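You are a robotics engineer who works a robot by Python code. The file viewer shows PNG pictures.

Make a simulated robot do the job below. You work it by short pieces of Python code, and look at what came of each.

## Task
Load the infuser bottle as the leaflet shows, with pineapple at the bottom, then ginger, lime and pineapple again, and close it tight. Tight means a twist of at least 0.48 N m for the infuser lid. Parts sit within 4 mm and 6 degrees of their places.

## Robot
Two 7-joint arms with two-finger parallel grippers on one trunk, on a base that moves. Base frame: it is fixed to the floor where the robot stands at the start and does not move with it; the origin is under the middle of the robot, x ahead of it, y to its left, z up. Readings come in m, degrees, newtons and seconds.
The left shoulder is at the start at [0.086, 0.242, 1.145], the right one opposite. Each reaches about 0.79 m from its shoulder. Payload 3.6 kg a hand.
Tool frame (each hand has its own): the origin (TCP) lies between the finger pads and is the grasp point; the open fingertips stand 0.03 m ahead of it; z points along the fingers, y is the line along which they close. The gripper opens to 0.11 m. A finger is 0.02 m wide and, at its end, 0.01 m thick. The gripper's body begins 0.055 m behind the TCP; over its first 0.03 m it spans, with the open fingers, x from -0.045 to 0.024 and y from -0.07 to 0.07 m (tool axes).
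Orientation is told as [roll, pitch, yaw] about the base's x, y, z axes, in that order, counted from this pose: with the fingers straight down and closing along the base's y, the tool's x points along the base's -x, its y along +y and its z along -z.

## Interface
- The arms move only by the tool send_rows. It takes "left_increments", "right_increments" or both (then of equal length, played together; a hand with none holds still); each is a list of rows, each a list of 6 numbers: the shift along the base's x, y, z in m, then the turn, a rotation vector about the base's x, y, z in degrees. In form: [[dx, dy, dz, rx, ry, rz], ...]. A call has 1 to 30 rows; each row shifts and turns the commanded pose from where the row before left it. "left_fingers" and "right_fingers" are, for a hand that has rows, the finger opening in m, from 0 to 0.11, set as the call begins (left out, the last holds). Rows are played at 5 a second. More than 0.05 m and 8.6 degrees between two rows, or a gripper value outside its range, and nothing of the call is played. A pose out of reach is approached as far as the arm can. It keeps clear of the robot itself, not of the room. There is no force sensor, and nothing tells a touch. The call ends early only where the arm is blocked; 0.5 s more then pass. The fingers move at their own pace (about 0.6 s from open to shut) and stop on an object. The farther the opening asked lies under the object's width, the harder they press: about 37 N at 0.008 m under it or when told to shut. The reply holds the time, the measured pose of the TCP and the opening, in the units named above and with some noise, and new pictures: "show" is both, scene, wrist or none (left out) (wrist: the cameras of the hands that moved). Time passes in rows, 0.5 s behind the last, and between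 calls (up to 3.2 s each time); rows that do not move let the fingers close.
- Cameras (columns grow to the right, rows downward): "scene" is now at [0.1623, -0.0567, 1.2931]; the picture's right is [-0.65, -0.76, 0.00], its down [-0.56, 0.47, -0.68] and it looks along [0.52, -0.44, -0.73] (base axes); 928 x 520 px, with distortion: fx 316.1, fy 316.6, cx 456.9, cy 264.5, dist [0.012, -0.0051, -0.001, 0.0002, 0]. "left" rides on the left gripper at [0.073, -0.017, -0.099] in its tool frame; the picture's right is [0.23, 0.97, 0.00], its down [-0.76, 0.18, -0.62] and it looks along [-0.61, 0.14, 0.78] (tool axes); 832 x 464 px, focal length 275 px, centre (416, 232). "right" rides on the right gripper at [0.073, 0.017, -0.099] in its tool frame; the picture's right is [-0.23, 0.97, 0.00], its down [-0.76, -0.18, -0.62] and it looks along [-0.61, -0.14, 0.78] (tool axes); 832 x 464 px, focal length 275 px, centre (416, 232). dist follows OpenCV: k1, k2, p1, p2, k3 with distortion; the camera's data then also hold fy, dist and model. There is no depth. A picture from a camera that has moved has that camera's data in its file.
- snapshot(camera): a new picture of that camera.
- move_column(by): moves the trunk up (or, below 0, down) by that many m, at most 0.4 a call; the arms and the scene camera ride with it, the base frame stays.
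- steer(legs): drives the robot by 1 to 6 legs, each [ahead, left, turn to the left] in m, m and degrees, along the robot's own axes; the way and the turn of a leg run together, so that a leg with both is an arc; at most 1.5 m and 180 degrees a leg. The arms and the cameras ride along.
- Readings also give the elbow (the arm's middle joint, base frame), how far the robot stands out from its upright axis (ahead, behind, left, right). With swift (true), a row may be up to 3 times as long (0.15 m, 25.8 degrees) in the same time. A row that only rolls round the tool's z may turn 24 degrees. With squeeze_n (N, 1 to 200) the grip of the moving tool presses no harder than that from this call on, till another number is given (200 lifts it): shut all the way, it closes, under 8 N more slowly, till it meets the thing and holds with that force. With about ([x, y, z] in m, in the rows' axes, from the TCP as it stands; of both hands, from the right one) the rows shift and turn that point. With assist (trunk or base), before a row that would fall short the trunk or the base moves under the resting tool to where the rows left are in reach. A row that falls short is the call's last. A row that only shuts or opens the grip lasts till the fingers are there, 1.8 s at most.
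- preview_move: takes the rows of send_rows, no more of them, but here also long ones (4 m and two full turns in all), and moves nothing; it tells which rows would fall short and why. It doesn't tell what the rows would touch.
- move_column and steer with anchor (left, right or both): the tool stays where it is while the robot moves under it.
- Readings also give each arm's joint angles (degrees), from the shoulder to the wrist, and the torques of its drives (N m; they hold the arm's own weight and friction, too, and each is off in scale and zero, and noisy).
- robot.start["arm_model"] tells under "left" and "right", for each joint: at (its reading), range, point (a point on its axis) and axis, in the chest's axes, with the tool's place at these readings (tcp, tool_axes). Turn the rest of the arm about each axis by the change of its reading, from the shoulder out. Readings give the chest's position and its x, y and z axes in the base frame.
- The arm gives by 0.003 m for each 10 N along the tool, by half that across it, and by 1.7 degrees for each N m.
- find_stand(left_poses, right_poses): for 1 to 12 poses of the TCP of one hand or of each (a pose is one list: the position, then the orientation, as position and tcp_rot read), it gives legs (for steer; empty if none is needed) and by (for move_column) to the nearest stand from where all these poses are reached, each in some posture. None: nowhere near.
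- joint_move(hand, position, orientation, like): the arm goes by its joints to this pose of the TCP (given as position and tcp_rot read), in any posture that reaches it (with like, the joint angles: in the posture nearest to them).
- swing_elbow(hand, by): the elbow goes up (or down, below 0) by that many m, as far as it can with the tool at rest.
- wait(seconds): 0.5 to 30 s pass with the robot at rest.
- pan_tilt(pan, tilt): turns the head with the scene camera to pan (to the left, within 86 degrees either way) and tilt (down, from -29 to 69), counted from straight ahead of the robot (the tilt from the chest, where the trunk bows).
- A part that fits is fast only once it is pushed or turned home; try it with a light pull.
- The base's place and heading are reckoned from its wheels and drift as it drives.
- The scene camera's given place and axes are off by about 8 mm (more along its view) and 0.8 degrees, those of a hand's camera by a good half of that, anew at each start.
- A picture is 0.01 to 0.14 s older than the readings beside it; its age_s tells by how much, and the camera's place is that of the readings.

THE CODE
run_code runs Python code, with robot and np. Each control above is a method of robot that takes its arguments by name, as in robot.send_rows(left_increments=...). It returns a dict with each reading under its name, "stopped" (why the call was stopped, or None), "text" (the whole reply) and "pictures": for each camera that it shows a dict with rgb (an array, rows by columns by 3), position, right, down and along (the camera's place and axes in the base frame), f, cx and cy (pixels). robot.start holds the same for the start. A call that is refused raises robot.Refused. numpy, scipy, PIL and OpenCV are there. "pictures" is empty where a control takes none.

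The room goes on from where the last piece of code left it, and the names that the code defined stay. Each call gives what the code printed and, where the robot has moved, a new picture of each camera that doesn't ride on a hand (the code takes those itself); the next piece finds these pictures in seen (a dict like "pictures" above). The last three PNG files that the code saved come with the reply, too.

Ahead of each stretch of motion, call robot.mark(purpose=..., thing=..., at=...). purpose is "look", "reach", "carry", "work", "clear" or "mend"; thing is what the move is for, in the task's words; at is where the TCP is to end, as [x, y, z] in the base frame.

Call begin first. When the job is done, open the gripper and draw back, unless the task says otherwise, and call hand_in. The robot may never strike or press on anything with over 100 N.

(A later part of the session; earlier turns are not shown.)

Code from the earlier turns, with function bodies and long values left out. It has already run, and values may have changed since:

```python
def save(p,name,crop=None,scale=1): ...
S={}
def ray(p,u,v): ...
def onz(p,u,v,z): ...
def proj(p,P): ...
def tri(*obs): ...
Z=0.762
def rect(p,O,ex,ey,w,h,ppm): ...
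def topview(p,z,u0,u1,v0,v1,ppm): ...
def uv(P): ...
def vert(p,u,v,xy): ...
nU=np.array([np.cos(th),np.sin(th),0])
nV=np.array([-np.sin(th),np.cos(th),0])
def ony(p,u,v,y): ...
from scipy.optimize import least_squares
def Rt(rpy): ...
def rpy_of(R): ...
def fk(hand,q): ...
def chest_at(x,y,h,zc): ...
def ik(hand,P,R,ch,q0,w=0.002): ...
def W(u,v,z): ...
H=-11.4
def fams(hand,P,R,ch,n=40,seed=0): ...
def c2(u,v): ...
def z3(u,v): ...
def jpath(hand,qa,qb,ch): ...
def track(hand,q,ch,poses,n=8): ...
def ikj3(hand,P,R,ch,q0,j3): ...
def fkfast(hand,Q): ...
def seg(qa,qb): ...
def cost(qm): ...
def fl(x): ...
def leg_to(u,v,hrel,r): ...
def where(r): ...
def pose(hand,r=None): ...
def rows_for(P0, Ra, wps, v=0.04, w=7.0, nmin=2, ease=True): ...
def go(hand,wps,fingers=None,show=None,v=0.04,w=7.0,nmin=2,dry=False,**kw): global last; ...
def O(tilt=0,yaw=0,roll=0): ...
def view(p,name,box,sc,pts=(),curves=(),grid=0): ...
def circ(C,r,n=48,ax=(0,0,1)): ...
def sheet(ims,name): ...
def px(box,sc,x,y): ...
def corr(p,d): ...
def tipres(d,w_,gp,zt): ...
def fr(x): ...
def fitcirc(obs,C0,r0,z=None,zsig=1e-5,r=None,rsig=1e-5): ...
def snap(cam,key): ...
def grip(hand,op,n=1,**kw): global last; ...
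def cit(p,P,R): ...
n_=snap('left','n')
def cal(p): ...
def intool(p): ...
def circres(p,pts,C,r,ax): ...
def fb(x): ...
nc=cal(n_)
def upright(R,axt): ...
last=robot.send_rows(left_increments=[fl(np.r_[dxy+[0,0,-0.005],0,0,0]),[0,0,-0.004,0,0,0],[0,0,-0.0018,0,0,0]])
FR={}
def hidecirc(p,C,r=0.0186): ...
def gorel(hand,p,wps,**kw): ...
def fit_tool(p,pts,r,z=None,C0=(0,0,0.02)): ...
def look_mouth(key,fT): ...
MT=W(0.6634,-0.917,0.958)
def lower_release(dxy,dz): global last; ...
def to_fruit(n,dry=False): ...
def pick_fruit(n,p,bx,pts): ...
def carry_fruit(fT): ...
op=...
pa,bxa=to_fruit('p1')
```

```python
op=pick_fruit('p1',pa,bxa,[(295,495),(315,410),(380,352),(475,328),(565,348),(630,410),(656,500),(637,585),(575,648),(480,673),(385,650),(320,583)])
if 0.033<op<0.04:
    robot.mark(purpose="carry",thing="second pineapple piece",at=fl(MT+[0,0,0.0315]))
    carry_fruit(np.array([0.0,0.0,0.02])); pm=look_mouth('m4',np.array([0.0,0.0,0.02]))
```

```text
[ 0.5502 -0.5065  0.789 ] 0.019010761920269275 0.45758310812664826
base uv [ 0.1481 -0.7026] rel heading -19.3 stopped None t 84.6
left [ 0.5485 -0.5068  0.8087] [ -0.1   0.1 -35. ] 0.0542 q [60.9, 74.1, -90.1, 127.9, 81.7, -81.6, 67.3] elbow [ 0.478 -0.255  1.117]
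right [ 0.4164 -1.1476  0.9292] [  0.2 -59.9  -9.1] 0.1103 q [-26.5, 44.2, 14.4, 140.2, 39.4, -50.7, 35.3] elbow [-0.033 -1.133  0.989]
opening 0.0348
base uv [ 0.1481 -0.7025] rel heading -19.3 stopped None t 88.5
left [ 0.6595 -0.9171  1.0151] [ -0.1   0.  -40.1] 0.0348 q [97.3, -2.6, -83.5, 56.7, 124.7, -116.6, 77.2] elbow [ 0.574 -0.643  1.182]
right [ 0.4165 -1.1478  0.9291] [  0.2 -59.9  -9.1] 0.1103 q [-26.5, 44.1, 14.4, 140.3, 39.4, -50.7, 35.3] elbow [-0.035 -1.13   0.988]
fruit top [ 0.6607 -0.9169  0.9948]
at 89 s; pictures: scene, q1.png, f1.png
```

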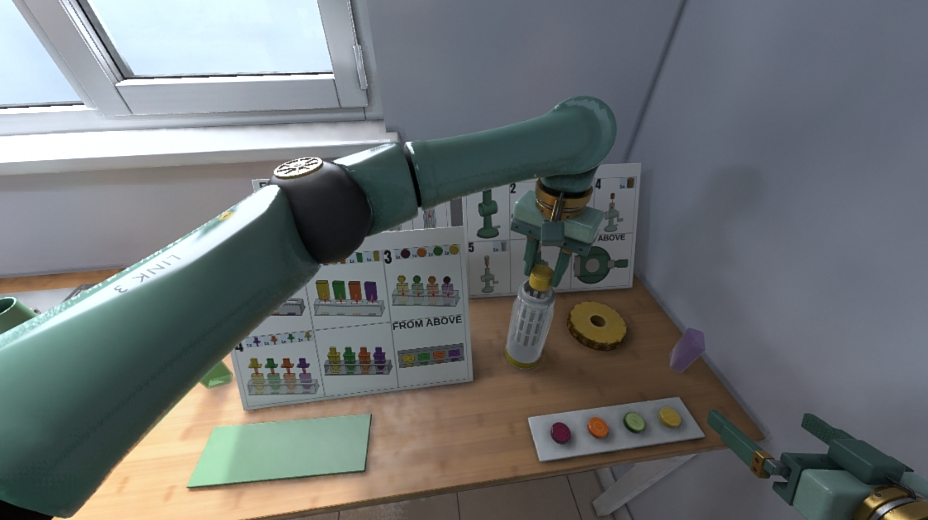

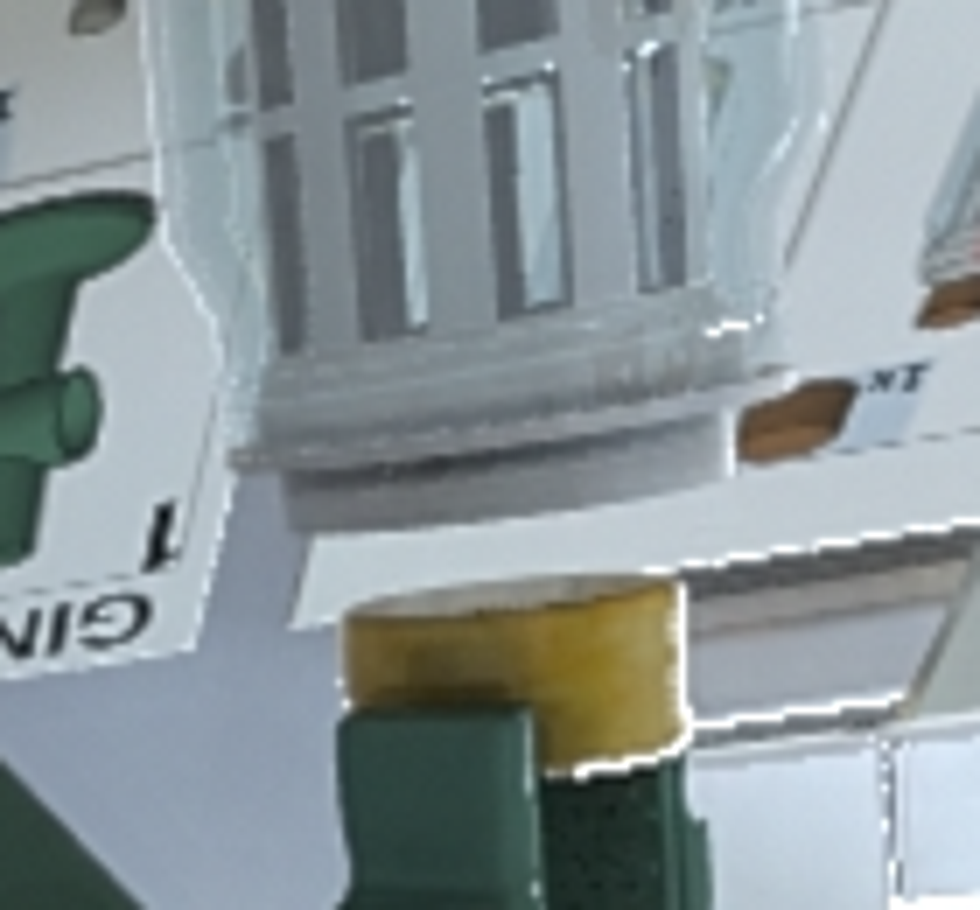

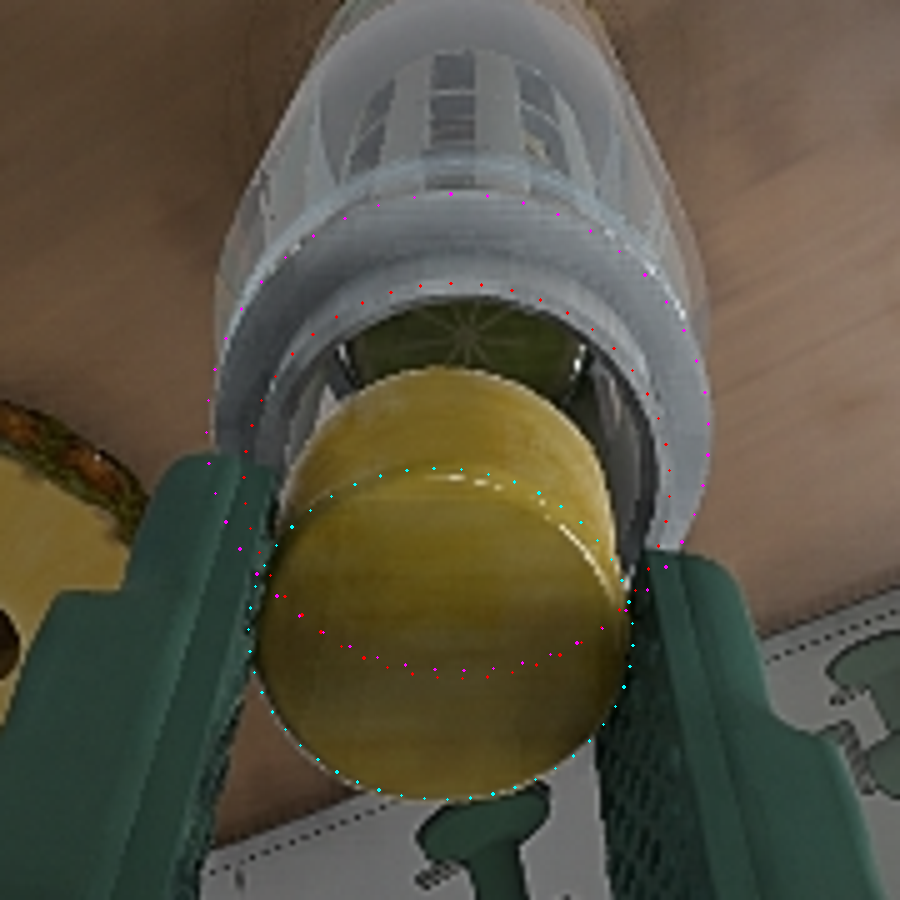

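```python
lower_release(nU*0.0023+nV*0.0009,0.0255)
```

```text
base uv [ 0.1481 -0.7026] rel heading -19.3 stopped None t 89.8
left [ 0.6646 -0.9172  0.9899] [ -0.2  -0.1 -40.1] 0.0348 q [94.5, -2.3, -83.8, 56.6, 120.8, -113.8, 75.2] elbow [ 0.573 -0.64   1.169]
right [ 0.4164 -1.148   0.929 ] [  0.2 -59.9  -9.1] 0.1103 q [-26.5, 44.2, 14.4, 140.2, 39.4, -50.7, 35.3] elbow [-0.035 -1.13   0.988]
at 90 s; pictures: scene, q1.png, f1.png
```

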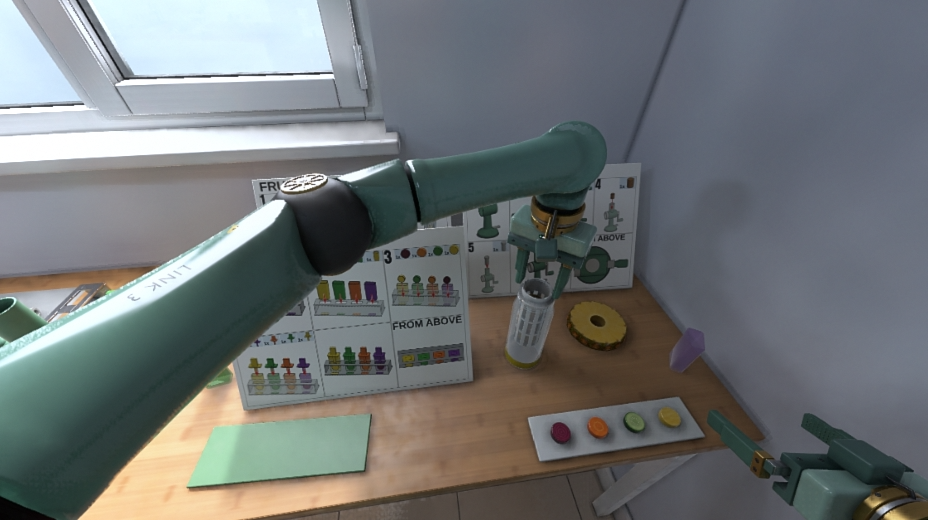

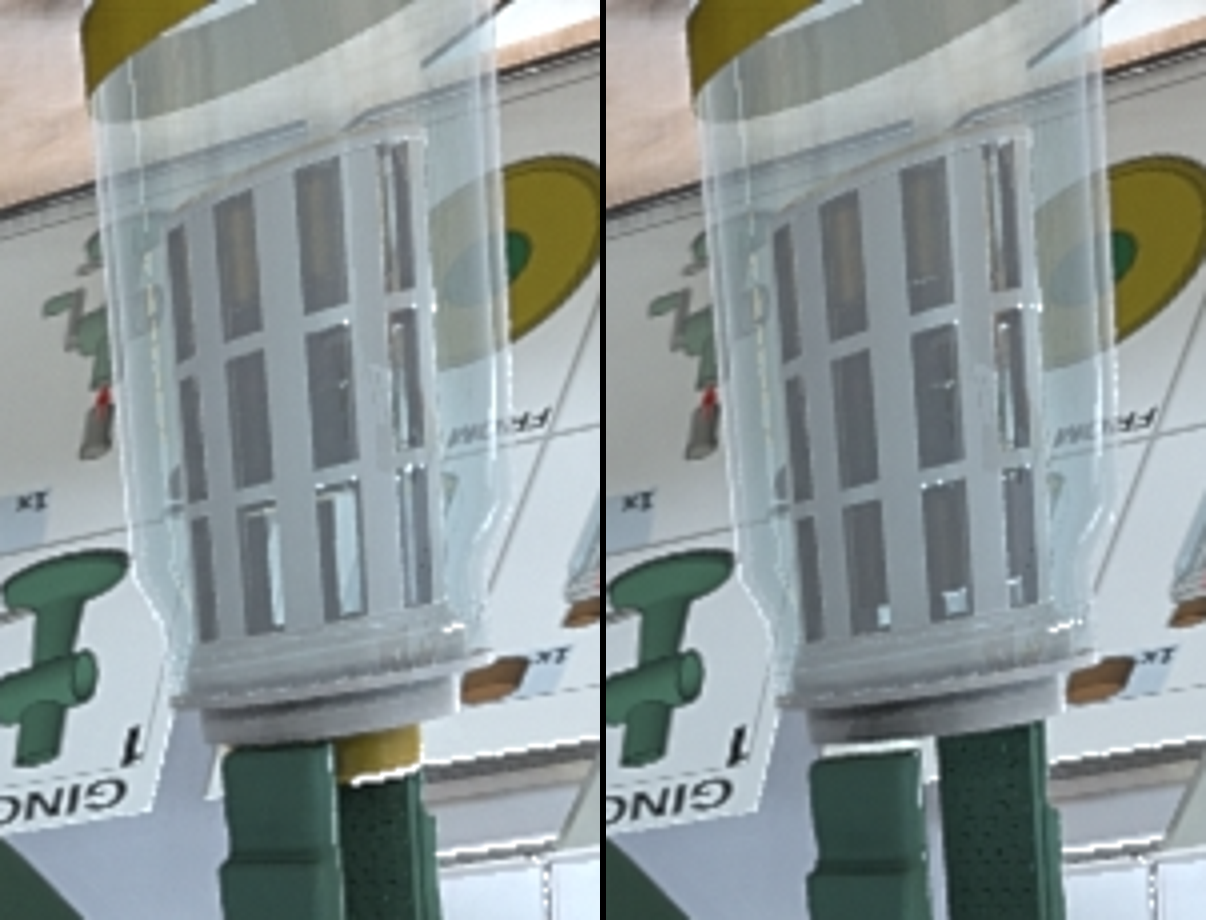

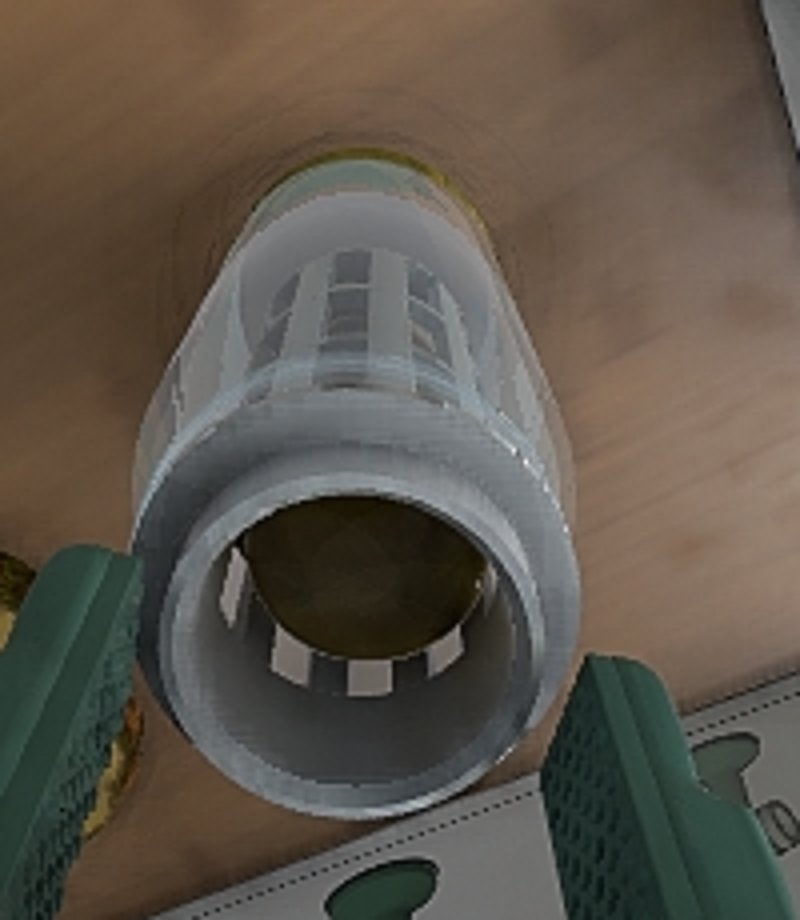

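```python
sc=seen['scene']
print('edge',uv(onz(sc,300,514,Z)),uv(onz(sc,600,467,Z)),'grater top',uv(onz(S['m'],5,304,0.996)),'grater base',uv(onz(S['m'],110,393,Z+0.01)),'lid',uv(onz(nc,1031/1.5,251/1.5,0.81)))
LID=W(0.966,-0.19,0.795); G=W(0.683,-0.126,0.996)
def segd(a,b,p):
    d=b-a;t=np.clip((p-a)@d/(d@d),0,1);return np.linalg.norm(a+t*d-p)
for ru,rv,hr in ((0.23,-0.17,-45),(0.23,-0.22,-45),(0.23,-0.12,-50),(0.23,-0.42,-40)):
    B=W(ru,rv,0); ch3=chest_at(B[0],B[1],H+hr,1.189)
    for tl in (0,6):
        q,cs=ikj3('left',LID+[0,0,0.005],O(tl,0),ch3,[80,40,-80,50,100,-85,60],-80); pts=fk('left',q)[2]@ch3[1].T+ch3[0]
        print(ru,rv,hr,tl,q.round(0),round(cs,4),'shoulder',uv(pts[1]).round(3),'elbow',uv(pts[3]).round(3),'to grater',round(min(segd(pts[1],pts[3],G),segd(pts[3],pts[5],G)),3))
```

```text
edge [ 0.44   -0.5267  0.762 ] [ 0.4416 -0.9882  0.762 ] grater top [ 0.6888 -0.1376  0.996 ] grater base [ 0.6671 -0.14    0.772 ] lid [ 0.9608 -0.1799  0.81  ]
0.23 -0.17 -45 0 [ 71.  53. -80.  53. 108. -83.  68.] 0.0 shoulder [ 0.456 -0.053  1.186] elbow [ 0.753 -0.023  1.092] to grater 0.15
0.23 -0.17 -45 6 [ 70.  56. -80.  61. 100. -77.  74.] 0.0 shoulder [ 0.456 -0.053  1.186] elbow [ 0.751 -0.004  1.094] to grater 0.156
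0.23 -0.22 -45 0 [ 69.  60. -80.  58. 109. -81.  65.] 0.0 shoulder [ 0.456 -0.103  1.186] elbow [ 0.748 -0.033  1.099] to grater 0.144
0.23 -0.22 -45 6 [ 67.  63. -80.  66. 101. -74.  70.] 0.0 shoulder [ 0.456 -0.103  1.186] elbow [ 0.745 -0.016  1.103] to grater 0.152
0.23 -0.12 -50 0 [ 71.  55. -80.  53. 109. -82.  71.] 0.0 shoulder [ 0.465 -0.023  1.186] elbow [ 0.764 -0.01   1.093] to grater 0.163
0.23 -0.12 -50 6 [ 69.  58. -80.  61. 100. -77.  77.] 0.0 shoulder [ 0.465 -0.023  1.186] elbow [0.763 0.008 1.095] to grater 0.168
0.23 -0.42 -40 0 [ 63.  71. -80.  52. 117. -75.  40.] 0.0 shoulder [ 0.445 -0.284  1.186] elbow [ 0.71  -0.135  1.114] to grater 0.119
0.23 -0.42 -40 6 [ 61.  75. -80.  61. 110. -66.  43.] 0.0 shoulder [ 0.445 -0.284  1.186] elbow [ 0.701 -0.115  1.123] to grater 0.12
at 90 s; pictures: none, as the robot has not moved
```

```python
robot.mark(purpose="reach",thing="infuser lid",at=fl(LID))
P0,R0_=pose('left')
wp=[(P0+[0,0,0.04]-nU*0.005,R0_),(W(0.645,-0.80,1.11),O(3,-28)),(W(0.711,-0.398,1.12),O(10,25.7))]
go('left',wp,dry=True); go('left',wp,fingers=0.095); where(last)
if not last['stopped']:
    lg=leg_to(0.225,-0.22,-45,last); print(lg)
    last=robot.steer(legs=[lg]); where(last); print(last['stands out'])
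    p=cal(snap('left','L1')); save(p,'l.png',scale=1.5)
```

```text
16 every row is in reach
base uv [ 0.1481 -0.7026] rel heading -19.3 stopped None t 94.2
left [ 0.709  -0.396   1.1201] [ 0.3 -9.7 25.8] 0.0956 q [121.5, 80.2, -93.5, 104.5, 137.4, -131.6, 116.1] elbow [ 0.466 -0.238  1.216]
right [ 0.4164 -1.1476  0.9292] [  0.2 -59.9  -9.1] 0.1103 q [-26.5, 44.2, 14.5, 140.3, 39.4, -50.7, 35.3] elbow [-0.033 -1.131  0.99 ]
[-0.19330713236989253, 0.45330349915045903, -25.7]
base uv [ 0.2256 -0.2257] rel heading -45.3 stopped None t 98.2
left [ 0.865  -0.1926  1.1195] [ 0.3 -9.7  0. ] 0.0956 q [121.4, 80.2, -93.5, 104.5, 137.3, -131.5, 116.0] elbow [0.713 0.054 1.217]
right [ 0.2756 -0.7421  0.9286] [  0.2 -60.  -35. ] 0.1103 q [-26.5, 44.2, 14.5, 140.3, 39.4, -50.7, 35.3] elbow [-0.126 -0.532  0.989]
[0.482, 0.307, 0.606, 0.541]
at 98 s; pictures: scene, l.png
```

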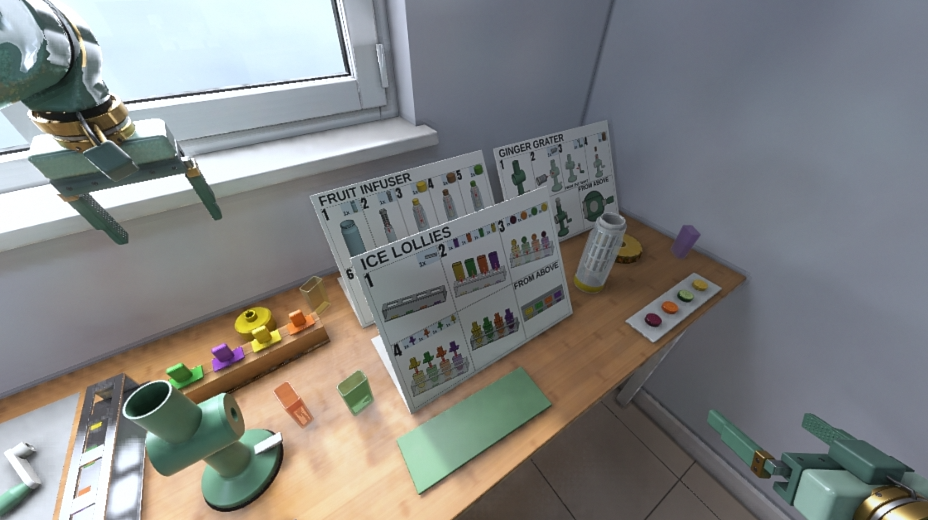

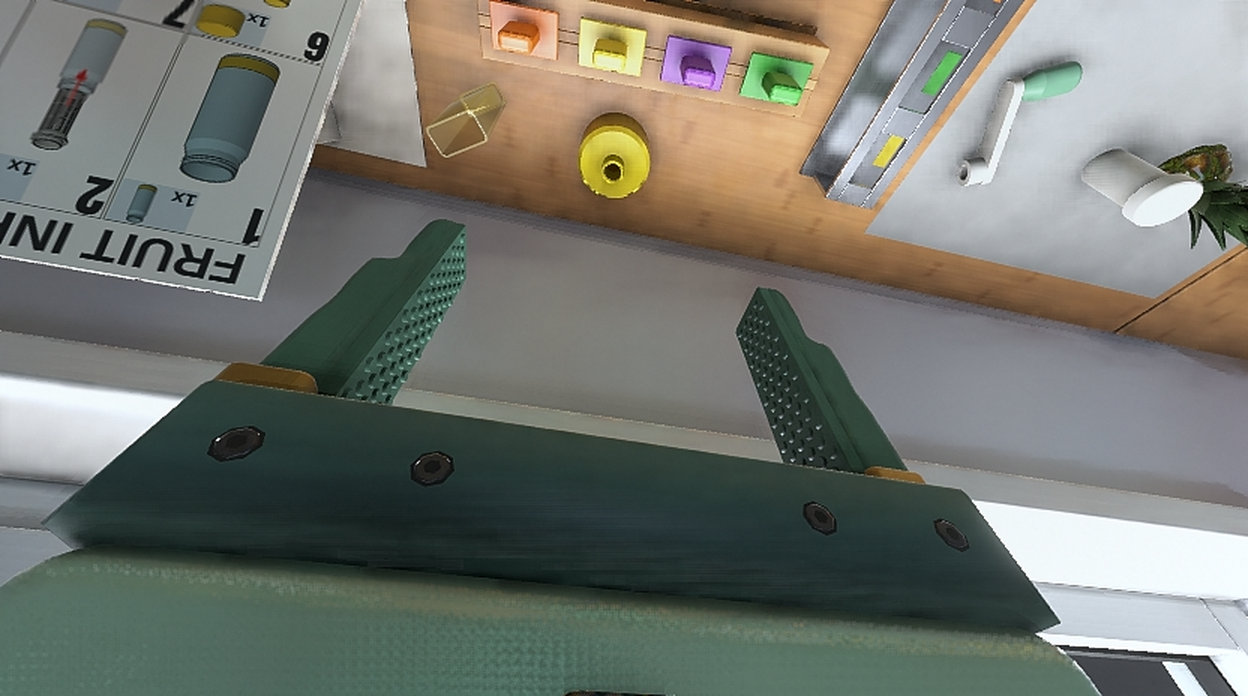

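```python
L1=p; sc=S['s3']=seen['scene']
view(L1,'l1.png',(370,60,450,145),11); view(sc,'s1.png',(200,285,330,385),8)
```

```text
at 98 s; pictures: l1.png, s1.png
```

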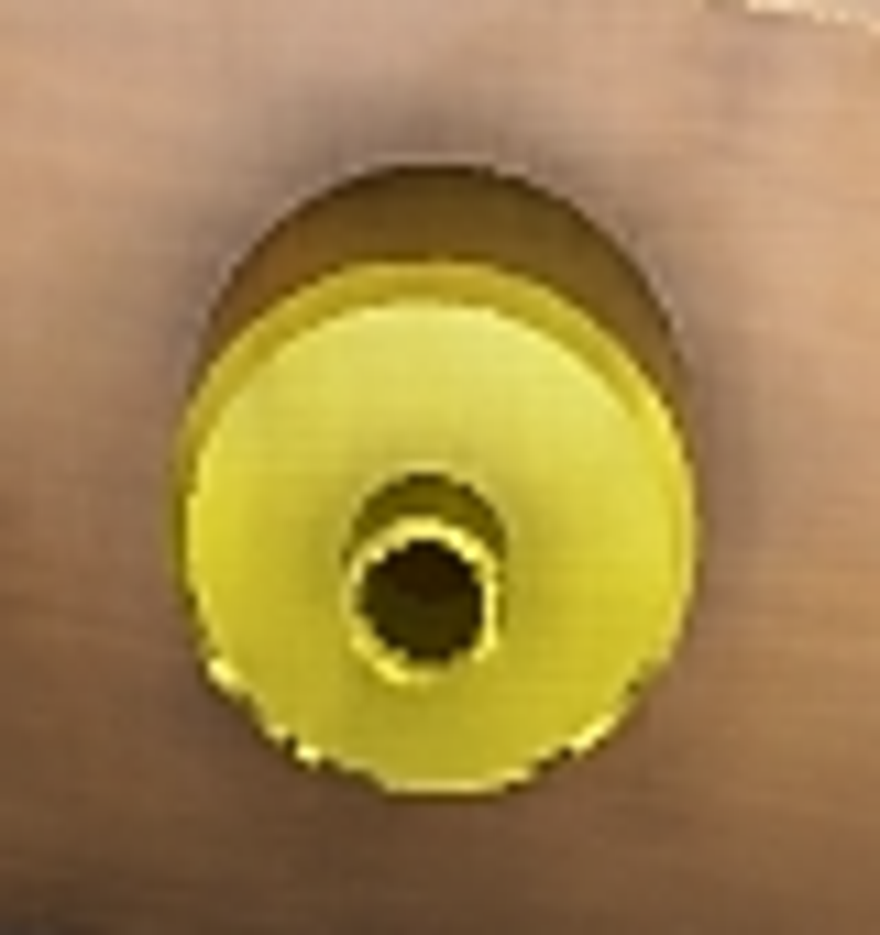

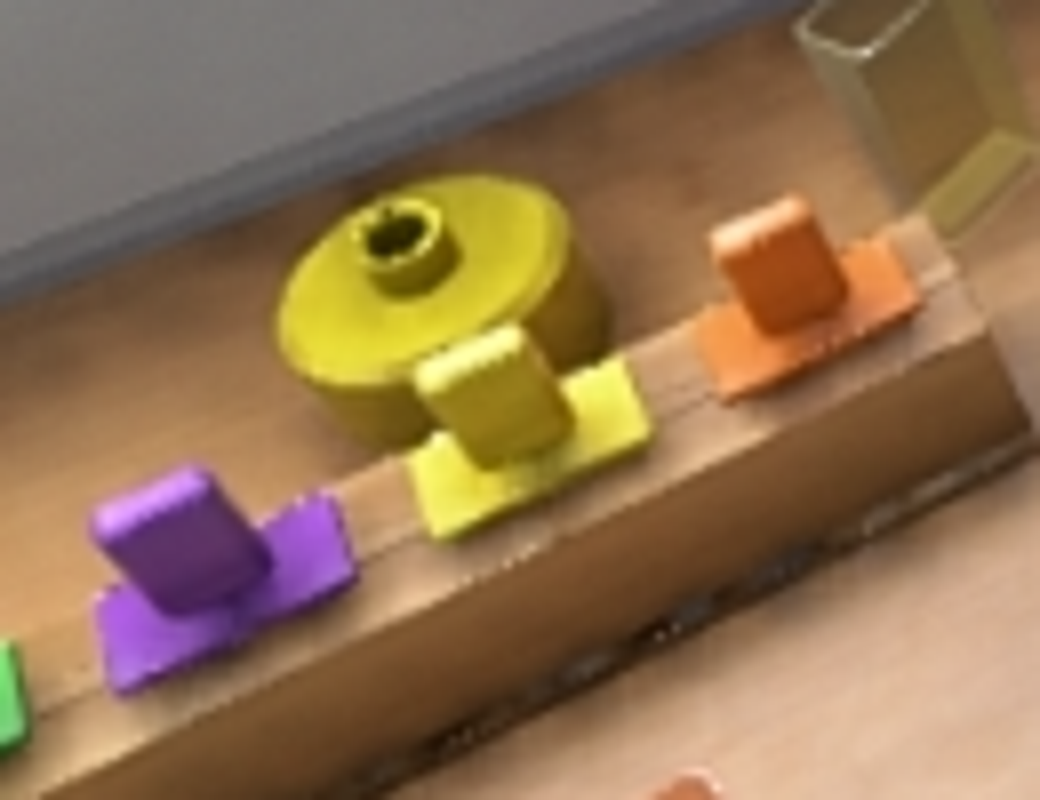

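```python
bx=(370,60)
lbot=[px(bx,11,*q) for q in [(195,335),(250,245),(340,182),(435,163),(530,183),(620,250),(680,340)]]
lsh=[px(bx,11,*q) for q in [(167,520),(195,400),(290,295),(430,256),(570,295),(665,390),(702,530)]]
ltop=[px(bx,11,*q) for q in [(190,530),(225,415),(310,332),(430,300),(550,332),(635,415),(675,540),(530,785),(440,800),(330,770)]]
lsp=[px(bx,11,*q) for q in [(345,600),(370,540),(425,517),(480,540),(505,600),(480,662),(425,686),(368,660)]]
Cb,rb,e=fitcirc([(L1,lbot)],LID,0.035,z=0.760); print('bottom',uv(Cb),rb,e)
def zfor(p,pts,xy,r0):
    f=lambda x: circres(p,pts,np.array([xy[0],xy[1],x[0]]),x[1],np.array([0,0,1.]))
    o=least_squares(f,[0.8,r0],x_scale=0.001); return o.x,np.abs(o.fun).max()
print('shoulder',zfor(L1,lsh,Cb,0.035),'top',zfor(L1,ltop,Cb,0.033),'spout',zfor(L1,lsp,Cb,0.01))
X,e=tri((L1,*px(bx,11,425,601)),(sc,*px((200,285),8,398,232))); print('spout tri',uv(X),e)
for n,A,Bq in [('yellow',(608/1.5,60/1.5),(468,357)),('purple',(698/1.5,76/1.5),(150,498))]:
    X,e=tri((L1,*A),(sc,*px((200,285),8,*Bq))); print(n,uv(X),e)
print('sill',uv(onz(sc,437,131,1.078)),uv(onz(sc,250,175,1.078)),'wall',uv(onz(L1,600/1.5,232/1.5,0.76)),'grater',uv(onz(sc,148,399,0.996)),'edge',uv(onz(sc,470,504,Z)))
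print('bottle',uv(onz(sc,613,218,0.958)))
```

```text
bottom [ 0.9649 -0.1854  0.76  ] 0.03634872035046215 0.19928845487104388
shoulder (array([0.7896, 0.0358]), np.float64(0.6005982343572355)) top (array([0.7974, 0.0329]), np.float64(0.9116211495330057)) spout (array([0.8084, 0.0108]), np.float64(0.3891071261444568))
spout tri [ 0.9681 -0.1888  0.8038] [0.0041, 0.0041]
yellow [ 0.8691 -0.2096  0.8468] [0.0029, 0.0029]
purple [ 0.8622 -0.1446  0.851 ] [0.0032, 0.0032]
sill [ 1.0158 -0.7027  1.078 ] [ 1.0069 -0.308   1.078 ] wall [ 1.0639 -0.1816  0.76  ] grater [ 0.6793 -0.1316  0.996 ] edge [ 0.441  -0.4073  0.762 ]
bottle [ 0.656  -0.9253  0.958 ]
at 98 s; pictures: none, as the robot has not moved
```

```python
Pm_,Rm_=n_['tcp']
def ptool(p,P,R):
    q=dict(p); q['position']=R.T@(np.array(p['position'])-P)
    for k in ('right','down','along'): q[k]=R.T@np.array(p[k])
    return q
mt=ptool(S['m'],Pm_,Rm_); st=ptool(sc,*L1['tcp'])
A=view(mt,None,(140,0,400,200),3.5,pts=[[0.073,-0.017,-0.099],[0.09,-0.017,-0.075],[0.11,-0.017,-0.075],[0.07,-0.017,-0.075],[0,0.024,0.03],[0,-0.024,0.03]])
A.save('m1.png')
Ps,Rs_=S['o3']['tcp']; s2t=ptool(S['s2'],Ps,Rs_); wc=np.array([0,0,-0.19]); ax=wc-s2t['position']
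view(s2t,'m2.png',(470,120,640,310),5,pts=[wc,[0,0,0]],curves=[circ(wc,0.05,ax=ax),circ(wc,0.065,ax=ax)])
view(st,'m3.png',(0,0,240,260),4,pts=[wc,[0.073,-0.017,-0.099],[0.09,-0.017,-0.075],[0,0.048,0.03],[0,-0.048,0.03]],curves=[circ(wc,0.05,ax=wc-st['position']),circ(wc,0.065,ax=wc-st['position'])])
```

```text
at 98 s; pictures: m1.png, m2.png, m3.png
```

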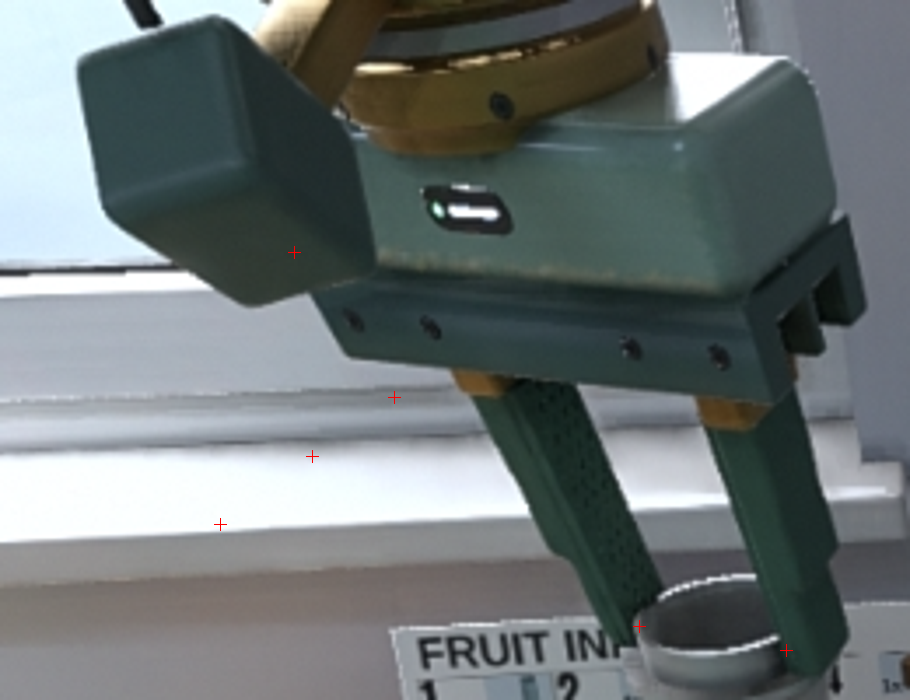

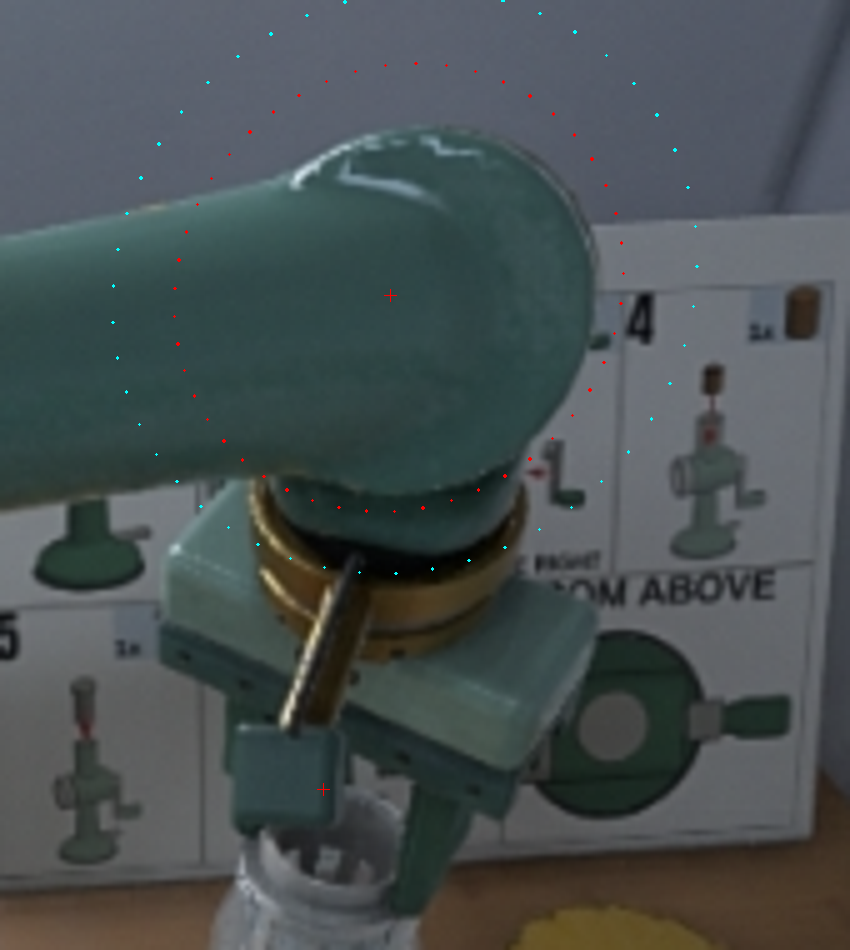

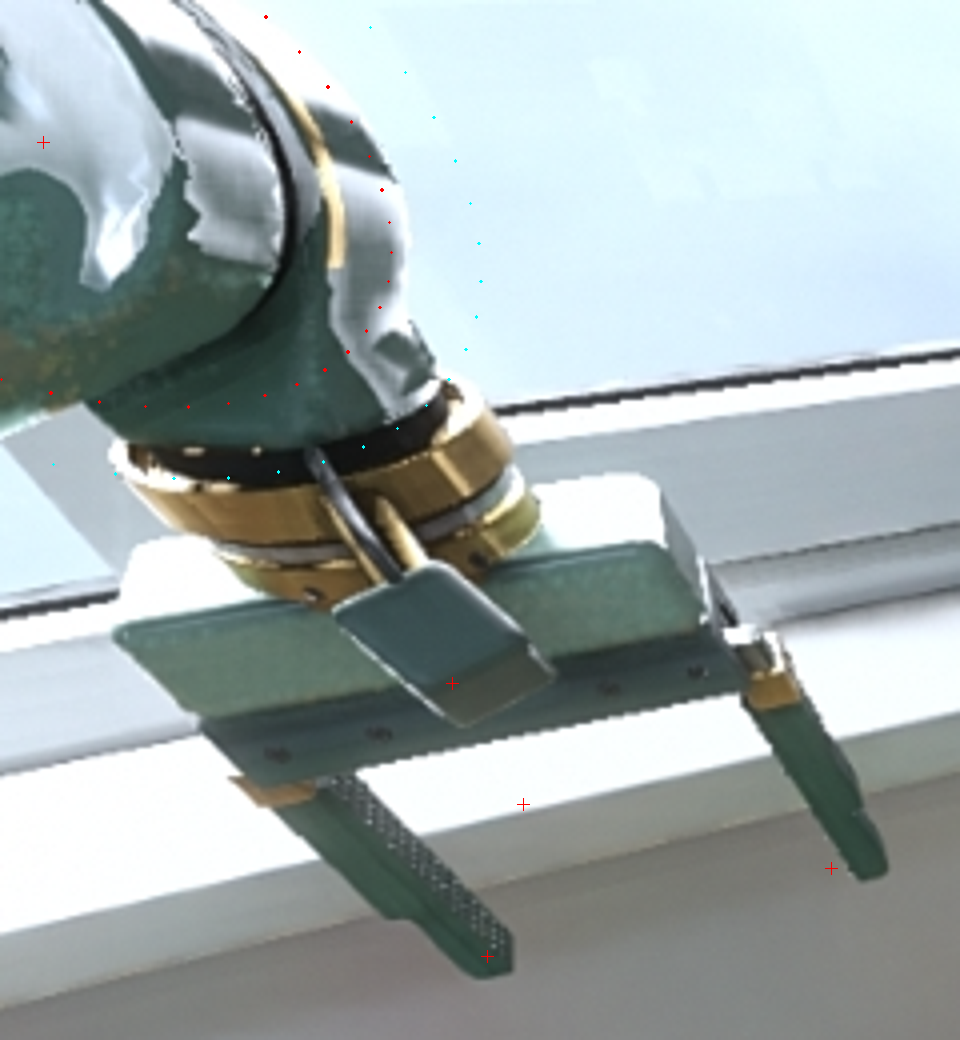

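```python
LID=Cb.copy(); LID[2]=0.795
robot.mark(purpose="reach",thing="infuser lid",at=fl(LID+[0,0,0.003]))
lu,lv,_=uv(LID)
wp=[(W(lu-0.03,lv,0.94),O(14,0)),(W(lu-0.008,lv,0.865),O(12,0))]
go('left',wp,dry=True); go('left',wp,fingers=0.092,v=0.035); where(last)
p=L2=cal(snap('left','L2'))
view(p,'l1.png',(300,40,520,260),4.5,curves=[circ(W(lu,lv,0.76),0.0363),circ(W(lu,lv,0.7974),0.0329),circ(W(lu,lv,0.8084),0.0108),circ(W(lu,lv,0.7896),0.0358)])
```

```text
8 every row is in reach
base uv [ 0.2255 -0.2258] rel heading -45.3 stopped None t 100.4
left [ 0.9573 -0.1856  0.8645] [  0.  -12.1   0. ] 0.0926 q [87.8, 71.8, -102.0, 80.4, 99.1, -71.9, 78.6] elbow [0.735 0.013 1.162]
right [ 0.2754 -0.7421  0.9288] [  0.2 -60.  -35. ] 0.1103 q [-26.4, 44.0, 14.1, 139.9, 39.1, -50.3, 35.0] elbow [-0.126 -0.533  0.991]
at 100 s; pictures: scene, l1.png
```

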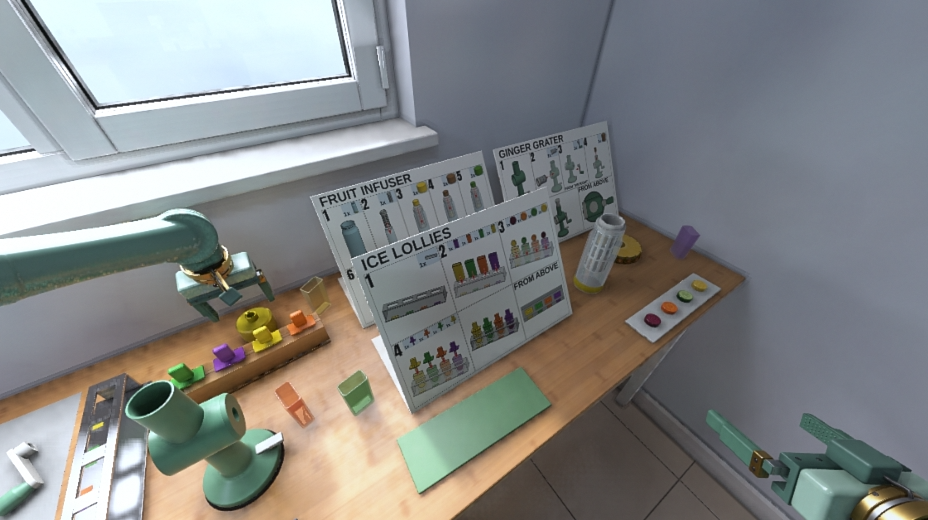

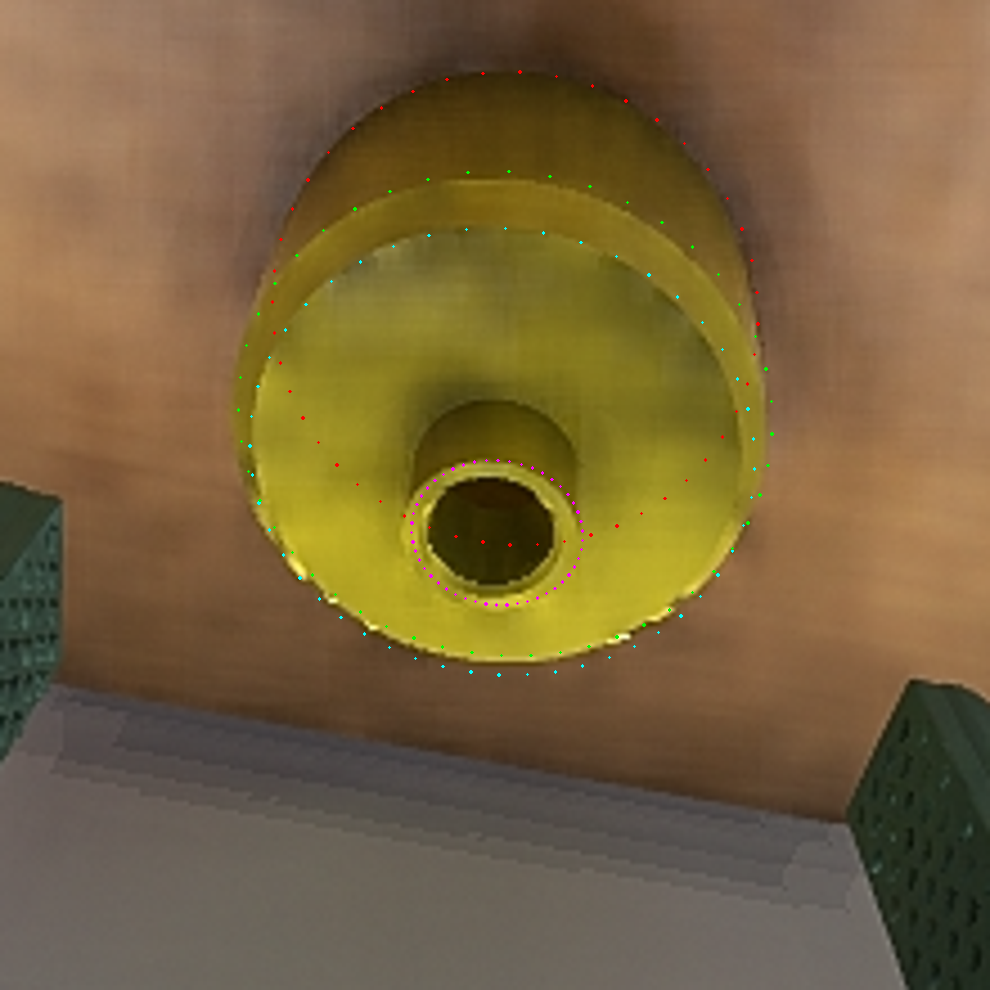

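```python
bx=(300,40)
lsh2=[px(bx,4.5,*q) for q in [(233,410),(255,315),(340,222),(490,179),(620,210),(725,300),(766,420)]]
ltop2=[px(bx,4.5,*q) for q in [(252,430),(280,330),(370,255),(490,228),(600,252),(700,325),(742,440),(640,630),(510,662),(380,630)]]
lsp2=[px(bx,4.5,*q) for q in [(403,535),(430,480),(490,460),(555,482),(580,535),(555,590),(490,610),(428,588)]]
lsb2=[px(bx,4.5,*q) for q in [(416,455),(445,414),(495,399),(550,417),(575,455)]]
lbot2=[px(bx,4.5,*q) for q in [(300,195),(380,108),(510,71),(620,98),(710,185)]]
for n,o1,o2,r0 in [('shoulder',lsh,lsh2,.036),('top',ltop,ltop2,.032),('spout',lsp,lsp2,.011),('bottom',lbot,lbot2,.036)]:
    C_,r_,e=fitcirc([(L1,o1),(L2,o2)],LID,r0); print(n,uv(C_),round(r_,4),round(e,2))
Cl,r_,e=fitcirc([(L2,lsh2)],LID,0.036,z=0.791); print(uv(Cl),r_)
for n,o2 in [('top',ltop2),('spout',lsp2),('spoutbase',lsb2),('bottom',lbot2)]: print(n,zfor(L2,o2,Cl,0.02))
```

```text
shoulder [ 0.9659 -0.1857  0.7896] 0.036 1.07
top [ 0.9685 -0.1854  0.79  ] 0.0335 1.05
spout [ 0.9638 -0.1861  0.8108] 0.0111 0.92
bottom [ 0.9689 -0.1854  0.7495] 0.037 0.35
[ 0.9652 -0.186   0.791 ] 0.03558996828202586
top (array([0.7953, 0.0323]), np.float64(0.7004881698935895))
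spout (array([0.8089, 0.0112]), np.float64(0.5080646186433864))
spoutbase (array([0.7947, 0.0109]), np.float64(0.30500453250867626))
bottom (array([0.7565, 0.0354]), np.float64(0.33565743303417284))
at 100 s; pictures: none, as the robot has not moved
```

```python
lu,lv=0.9650,-0.186
wp=[(W(lu-0.004,lv,0.83),O(9,0)),(W(lu-0.001,lv,0.808),O(4,0)),(W(lu,lv,0.797),O(0,0))]
gorel('left',L2,wp,dry=True); gorel('left',L2,wp,v=0.018,w=4); where(last)
if not last['stopped']:
    print(grip('left',0.06)); where(last)
    p=L3=cal(snap('left','L3'))
    view(p,'l1.png',(280,80,540,320),4,curves=[circ(W(lu,lv,0.757),0.0357),circ(W(lu,lv,0.7953),0.0323),circ(W(lu,lv,0.8089),0.0112),circ(W(lu,lv,0.791),0.0357)])
```

```text
4 every row is in reach
base uv [ 0.2255 -0.2258] rel heading -45.3 stopped None t 101.9
left [ 0.9651 -0.1869  0.7959] [-0.2  0.2  0. ] 0.0926 q [77.6, 59.0, -99.0, 53.8, 118.2, -73.2, 59.0] elbow [ 0.751 -0.046  1.119]
right [ 0.2754 -0.7422  0.9287] [  0.2 -60.  -35. ] 0.1103 q [-26.4, 44.0, 14.1, 139.9, 39.1, -50.3, 35.0] elbow [-0.126 -0.533  0.991]
0.069
base uv [ 0.2255 -0.2259] rel heading -45.3 stopped None t 102.5
left [ 0.9654 -0.1873  0.7962] [-0.2  0.2  0. ] 0.069 q [77.6, 58.9, -99.0, 53.7, 118.3, -73.4, 59.1] elbow [ 0.749 -0.048  1.121]
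right [ 0.2754 -0.7421  0.9287] [  0.2 -60.  -35. ] 0.1103 q [-26.4, 44.0, 14.1, 139.9, 39.1, -50.3, 35.0] elbow [-0.126 -0.533  0.991]
at 103 s; pictures: scene, l1.png
```

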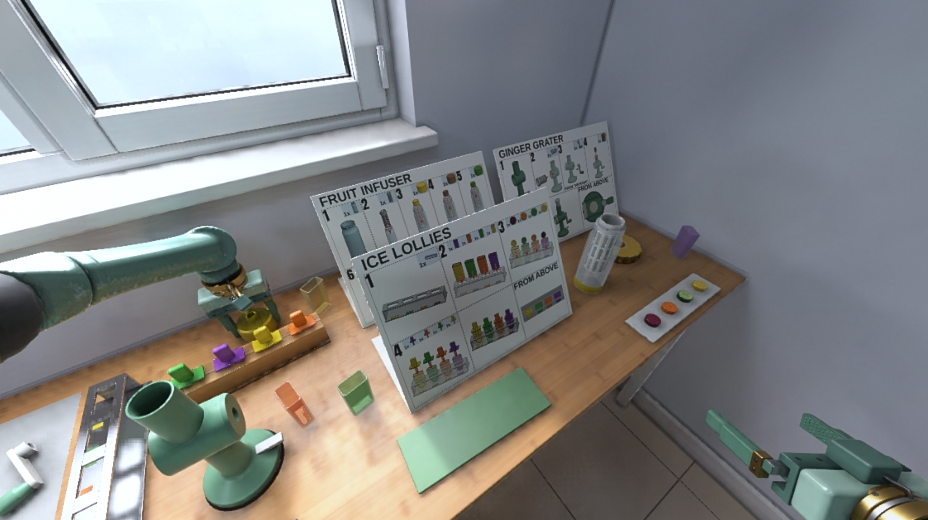

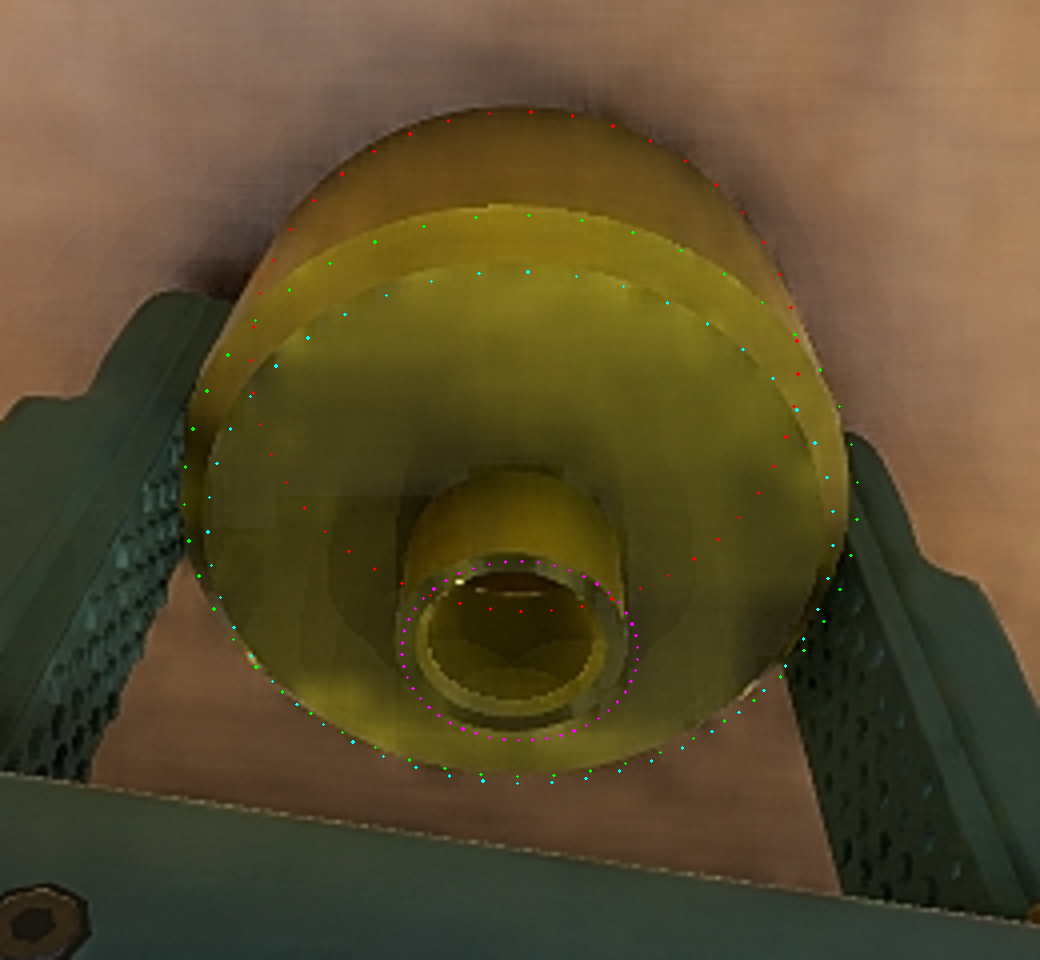

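```python
bx=(280,80)
sh3=[px(bx,4,*q) for q in [(182,500),(195,400),(270,290),(400,218),(520,203),(660,232),(780,320),(845,450),(840,560),(700,730),(520,774),(350,740),(230,630)]]
lS,lr,e=fit_tool(L3,sh3,0.0357,0.005,(0,0,0.005)); print('shoulder in tool',lS,lr,e)
sp3=[px(bx,4,*q) for q in [(396,640),(425,580),(515,553),(600,583),(631,645),(600,705),(515,732),(425,700)]]
print('spout',zfor(intool(L3),sp3,lS,0.011))
lax=L3['tool'][1].T@np.array([0,0,-1.]); print(lax)
qL=last['left_joint angles']; qRr=last['right_joint angles']
BT=W(0.6635,-0.917,0)
for ru,rv,hr in ((0.17,-0.68,-22),(0.19,-0.66,-22)):
    B=W(ru,rv,0); ch4=chest_at(B[0],B[1],H+hr,1.189); print(ru,rv,hr)
    track('left',[97,-2,-83,56,124,-117,77],ch4,[(BT+[0,0,1.0],O(0,-40)),(BT+[0,0,1.0],O(0,40))],n=5)
    track('left',[66,100,-91,127,93,-72,35],ch4,[(W(0.50,0.0,0.79),O(10,45))],n=5)
    for yaw,tl,z in ((20,85,0.885),(35,85,0.885),(10,85,0.885)):
        track('right',qRr,ch4,[(BT+[0,0,z]-O(tl,yaw)[:,2]*0.12,O(tl,yaw)),(BT+[0,0,z],O(tl,yaw))],n=5)
```

```text
shoulder in tool [0.0014 0.0003 0.0053] 0.03567081400772979 1.679957577417571
spout (array([-0.0124,  0.0112]), np.float64(0.44307341804693495))
[-0.0027  0.0024  1.    ]
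0.17 -0.68 -22
   [  96.   -1.  -84.   62.  123. -115.   83.] err 0.0 elbow [ 0.47 -0.74  1.17] [ 0.61 -0.63  1.17]
   [ 104.   -1.  -98.   62.  131. -103.  156.] err 0.0 elbow [ 0.47 -0.74  1.21] [ 0.61 -0.63  1.21]
   [  95.  117. -137.   69.  124.  -40.   20.] err 0.0 elbow [ 0.28 -0.23  1.17] [ 0.32 -0.17  1.17]
   [  7.  39. -34. 117.  28.  -7.   6.] err 0.0 elbow [-0.12 -1.11  0.93] [ 0.1  -1.11  0.93]
   [ 26.  23. -43.  97.  29. -10.   5.] err 0.0 elbow [-0.01 -1.09  0.91] [ 0.21 -1.07  0.91]
   [ 41.  56. -70. 105.  23.  18.  19.] err 0.0 elbow [-0.07 -1.21  1.02] [ 0.17 -1.2   1.02]
   [ 50.  36. -73.  90.  24.  11.  21.] err 0.0 elbow [ 0.03 -1.18  0.99] [ 0.26 -1.15  0.99]
   [ -4.  23. -26. 121.  14. -16.   9.] err 0.0 elbow [-0.13 -1.01  0.89] [ 0.07 -1.02  0.89]
   [ 16.  11. -31.  99.  14. -17.   8.] err 0.0 elbow [-0.01 -1.02  0.88] [ 0.19 -1.    0.88]
0.19 -0.66 -22
   [  96.   -5.  -85.   60.  123. -114.   84.] err 0.0 elbow [ 0.48 -0.74  1.18] [ 0.62 -0.63  1.18]
   [ 104.   -5.  -99.   60.  131. -102.  158.] err 0.0 elbow [ 0.48 -0.74  1.21] [ 0.62 -0.63  1.21]
   [  90.  120. -135.   78.  117.  -36.   25.] err 0.0 elbow [ 0.29 -0.21  1.19] [ 0.33 -0.15  1.19]
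   [  4.  44. -33. 118.  28.  -2.   7.] err 0.0 elbow [-0.12 -1.1   0.95] [ 0.1  -1.11  0.95]
   [ 24.  28. -43. 100.  29.  -8.   6.] err 0.0 elbow [-0.01 -1.09  0.92] [ 0.21 -1.07  0.92]
   [ 37.  60. -66. 106.  16.  22.  23.] err 0.0 elbow [-0.07 -1.19  1.03] [ 0.16 -1.19  1.03]
   [ 47.  40. -71.  93.  17.  12.  27.] err 0.0 elbow [ 0.03 -1.17  0.99] [ 0.26 -1.14  0.99]
   [ -7.  27. -23. 123.  16. -13.   9.] err 0.0 elbow [-0.13 -1.01  0.91] [ 0.07 -1.02  0.91]
   [ 14.  16. -30. 103.  16. -16.   8.] err 0.0 elbow [-0.01 -1.01  0.88] [ 0.19 -1.    0.88]
at 103 s; pictures: none, as the robot has not moved
```

```python
robot.mark(purpose="carry",thing="infuser lid",at=fl(BT+[0,0,0.97]))
def relW(r,x,y,z):
    bx_,by_,h=r['robot x, y, heading']; a_=np.radians(h); return np.array([bx_+np.cos(a_)*x-np.sin(a_)*y,by_+np.sin(a_)*x+np.cos(a_)*y,z])
Pc=relW(last,0.52,0.03,1.11); print(uv(Pc))
wp=[(W(lu-0.001,lv,0.81),O(3,0)),(W(lu-0.004,lv,0.835),O(9,0)),(W(lu-0.008,lv,0.868),O(12,0)),(W(lu-0.03,lv,0.945),O(14,0)),(W(0.865,-0.20,1.08),O(10,2)),(W(0.78,-0.33,1.115),O(5,7)),(Pc,O(0,15))]
go('left',wp,dry=True)
track('left',qL,chest_at(*last['robot x, y, heading'],1.189),wp[3:],n=3)
```

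```text
[ 0.6126 -0.5744  1.11  ]
21 every row is in reach
   [ 95.  81. -95.  95. 101. -88.  89.] err 0.0 elbow [ 0.72 -0.1   1.18] [0.72 0.05 1.18]
   [ 111.   82.  -89.  108.  129. -124.  115.] err 0.0 elbow [ 0.71 -0.09  1.2 ] [0.72 0.06 1.2 ]
   [ 119.   61.  -94.  108.  143. -126.  144.] err 0.0 elbow [ 0.73 -0.2   1.25] [ 0.75 -0.05  1.25]
   [ 116.   12.  -94.   78.  144. -114.  163.] err 0.0 elbow [ 0.62 -0.43  1.28] [ 0.69 -0.3   1.28]
at 103 s; pictures: scene
```

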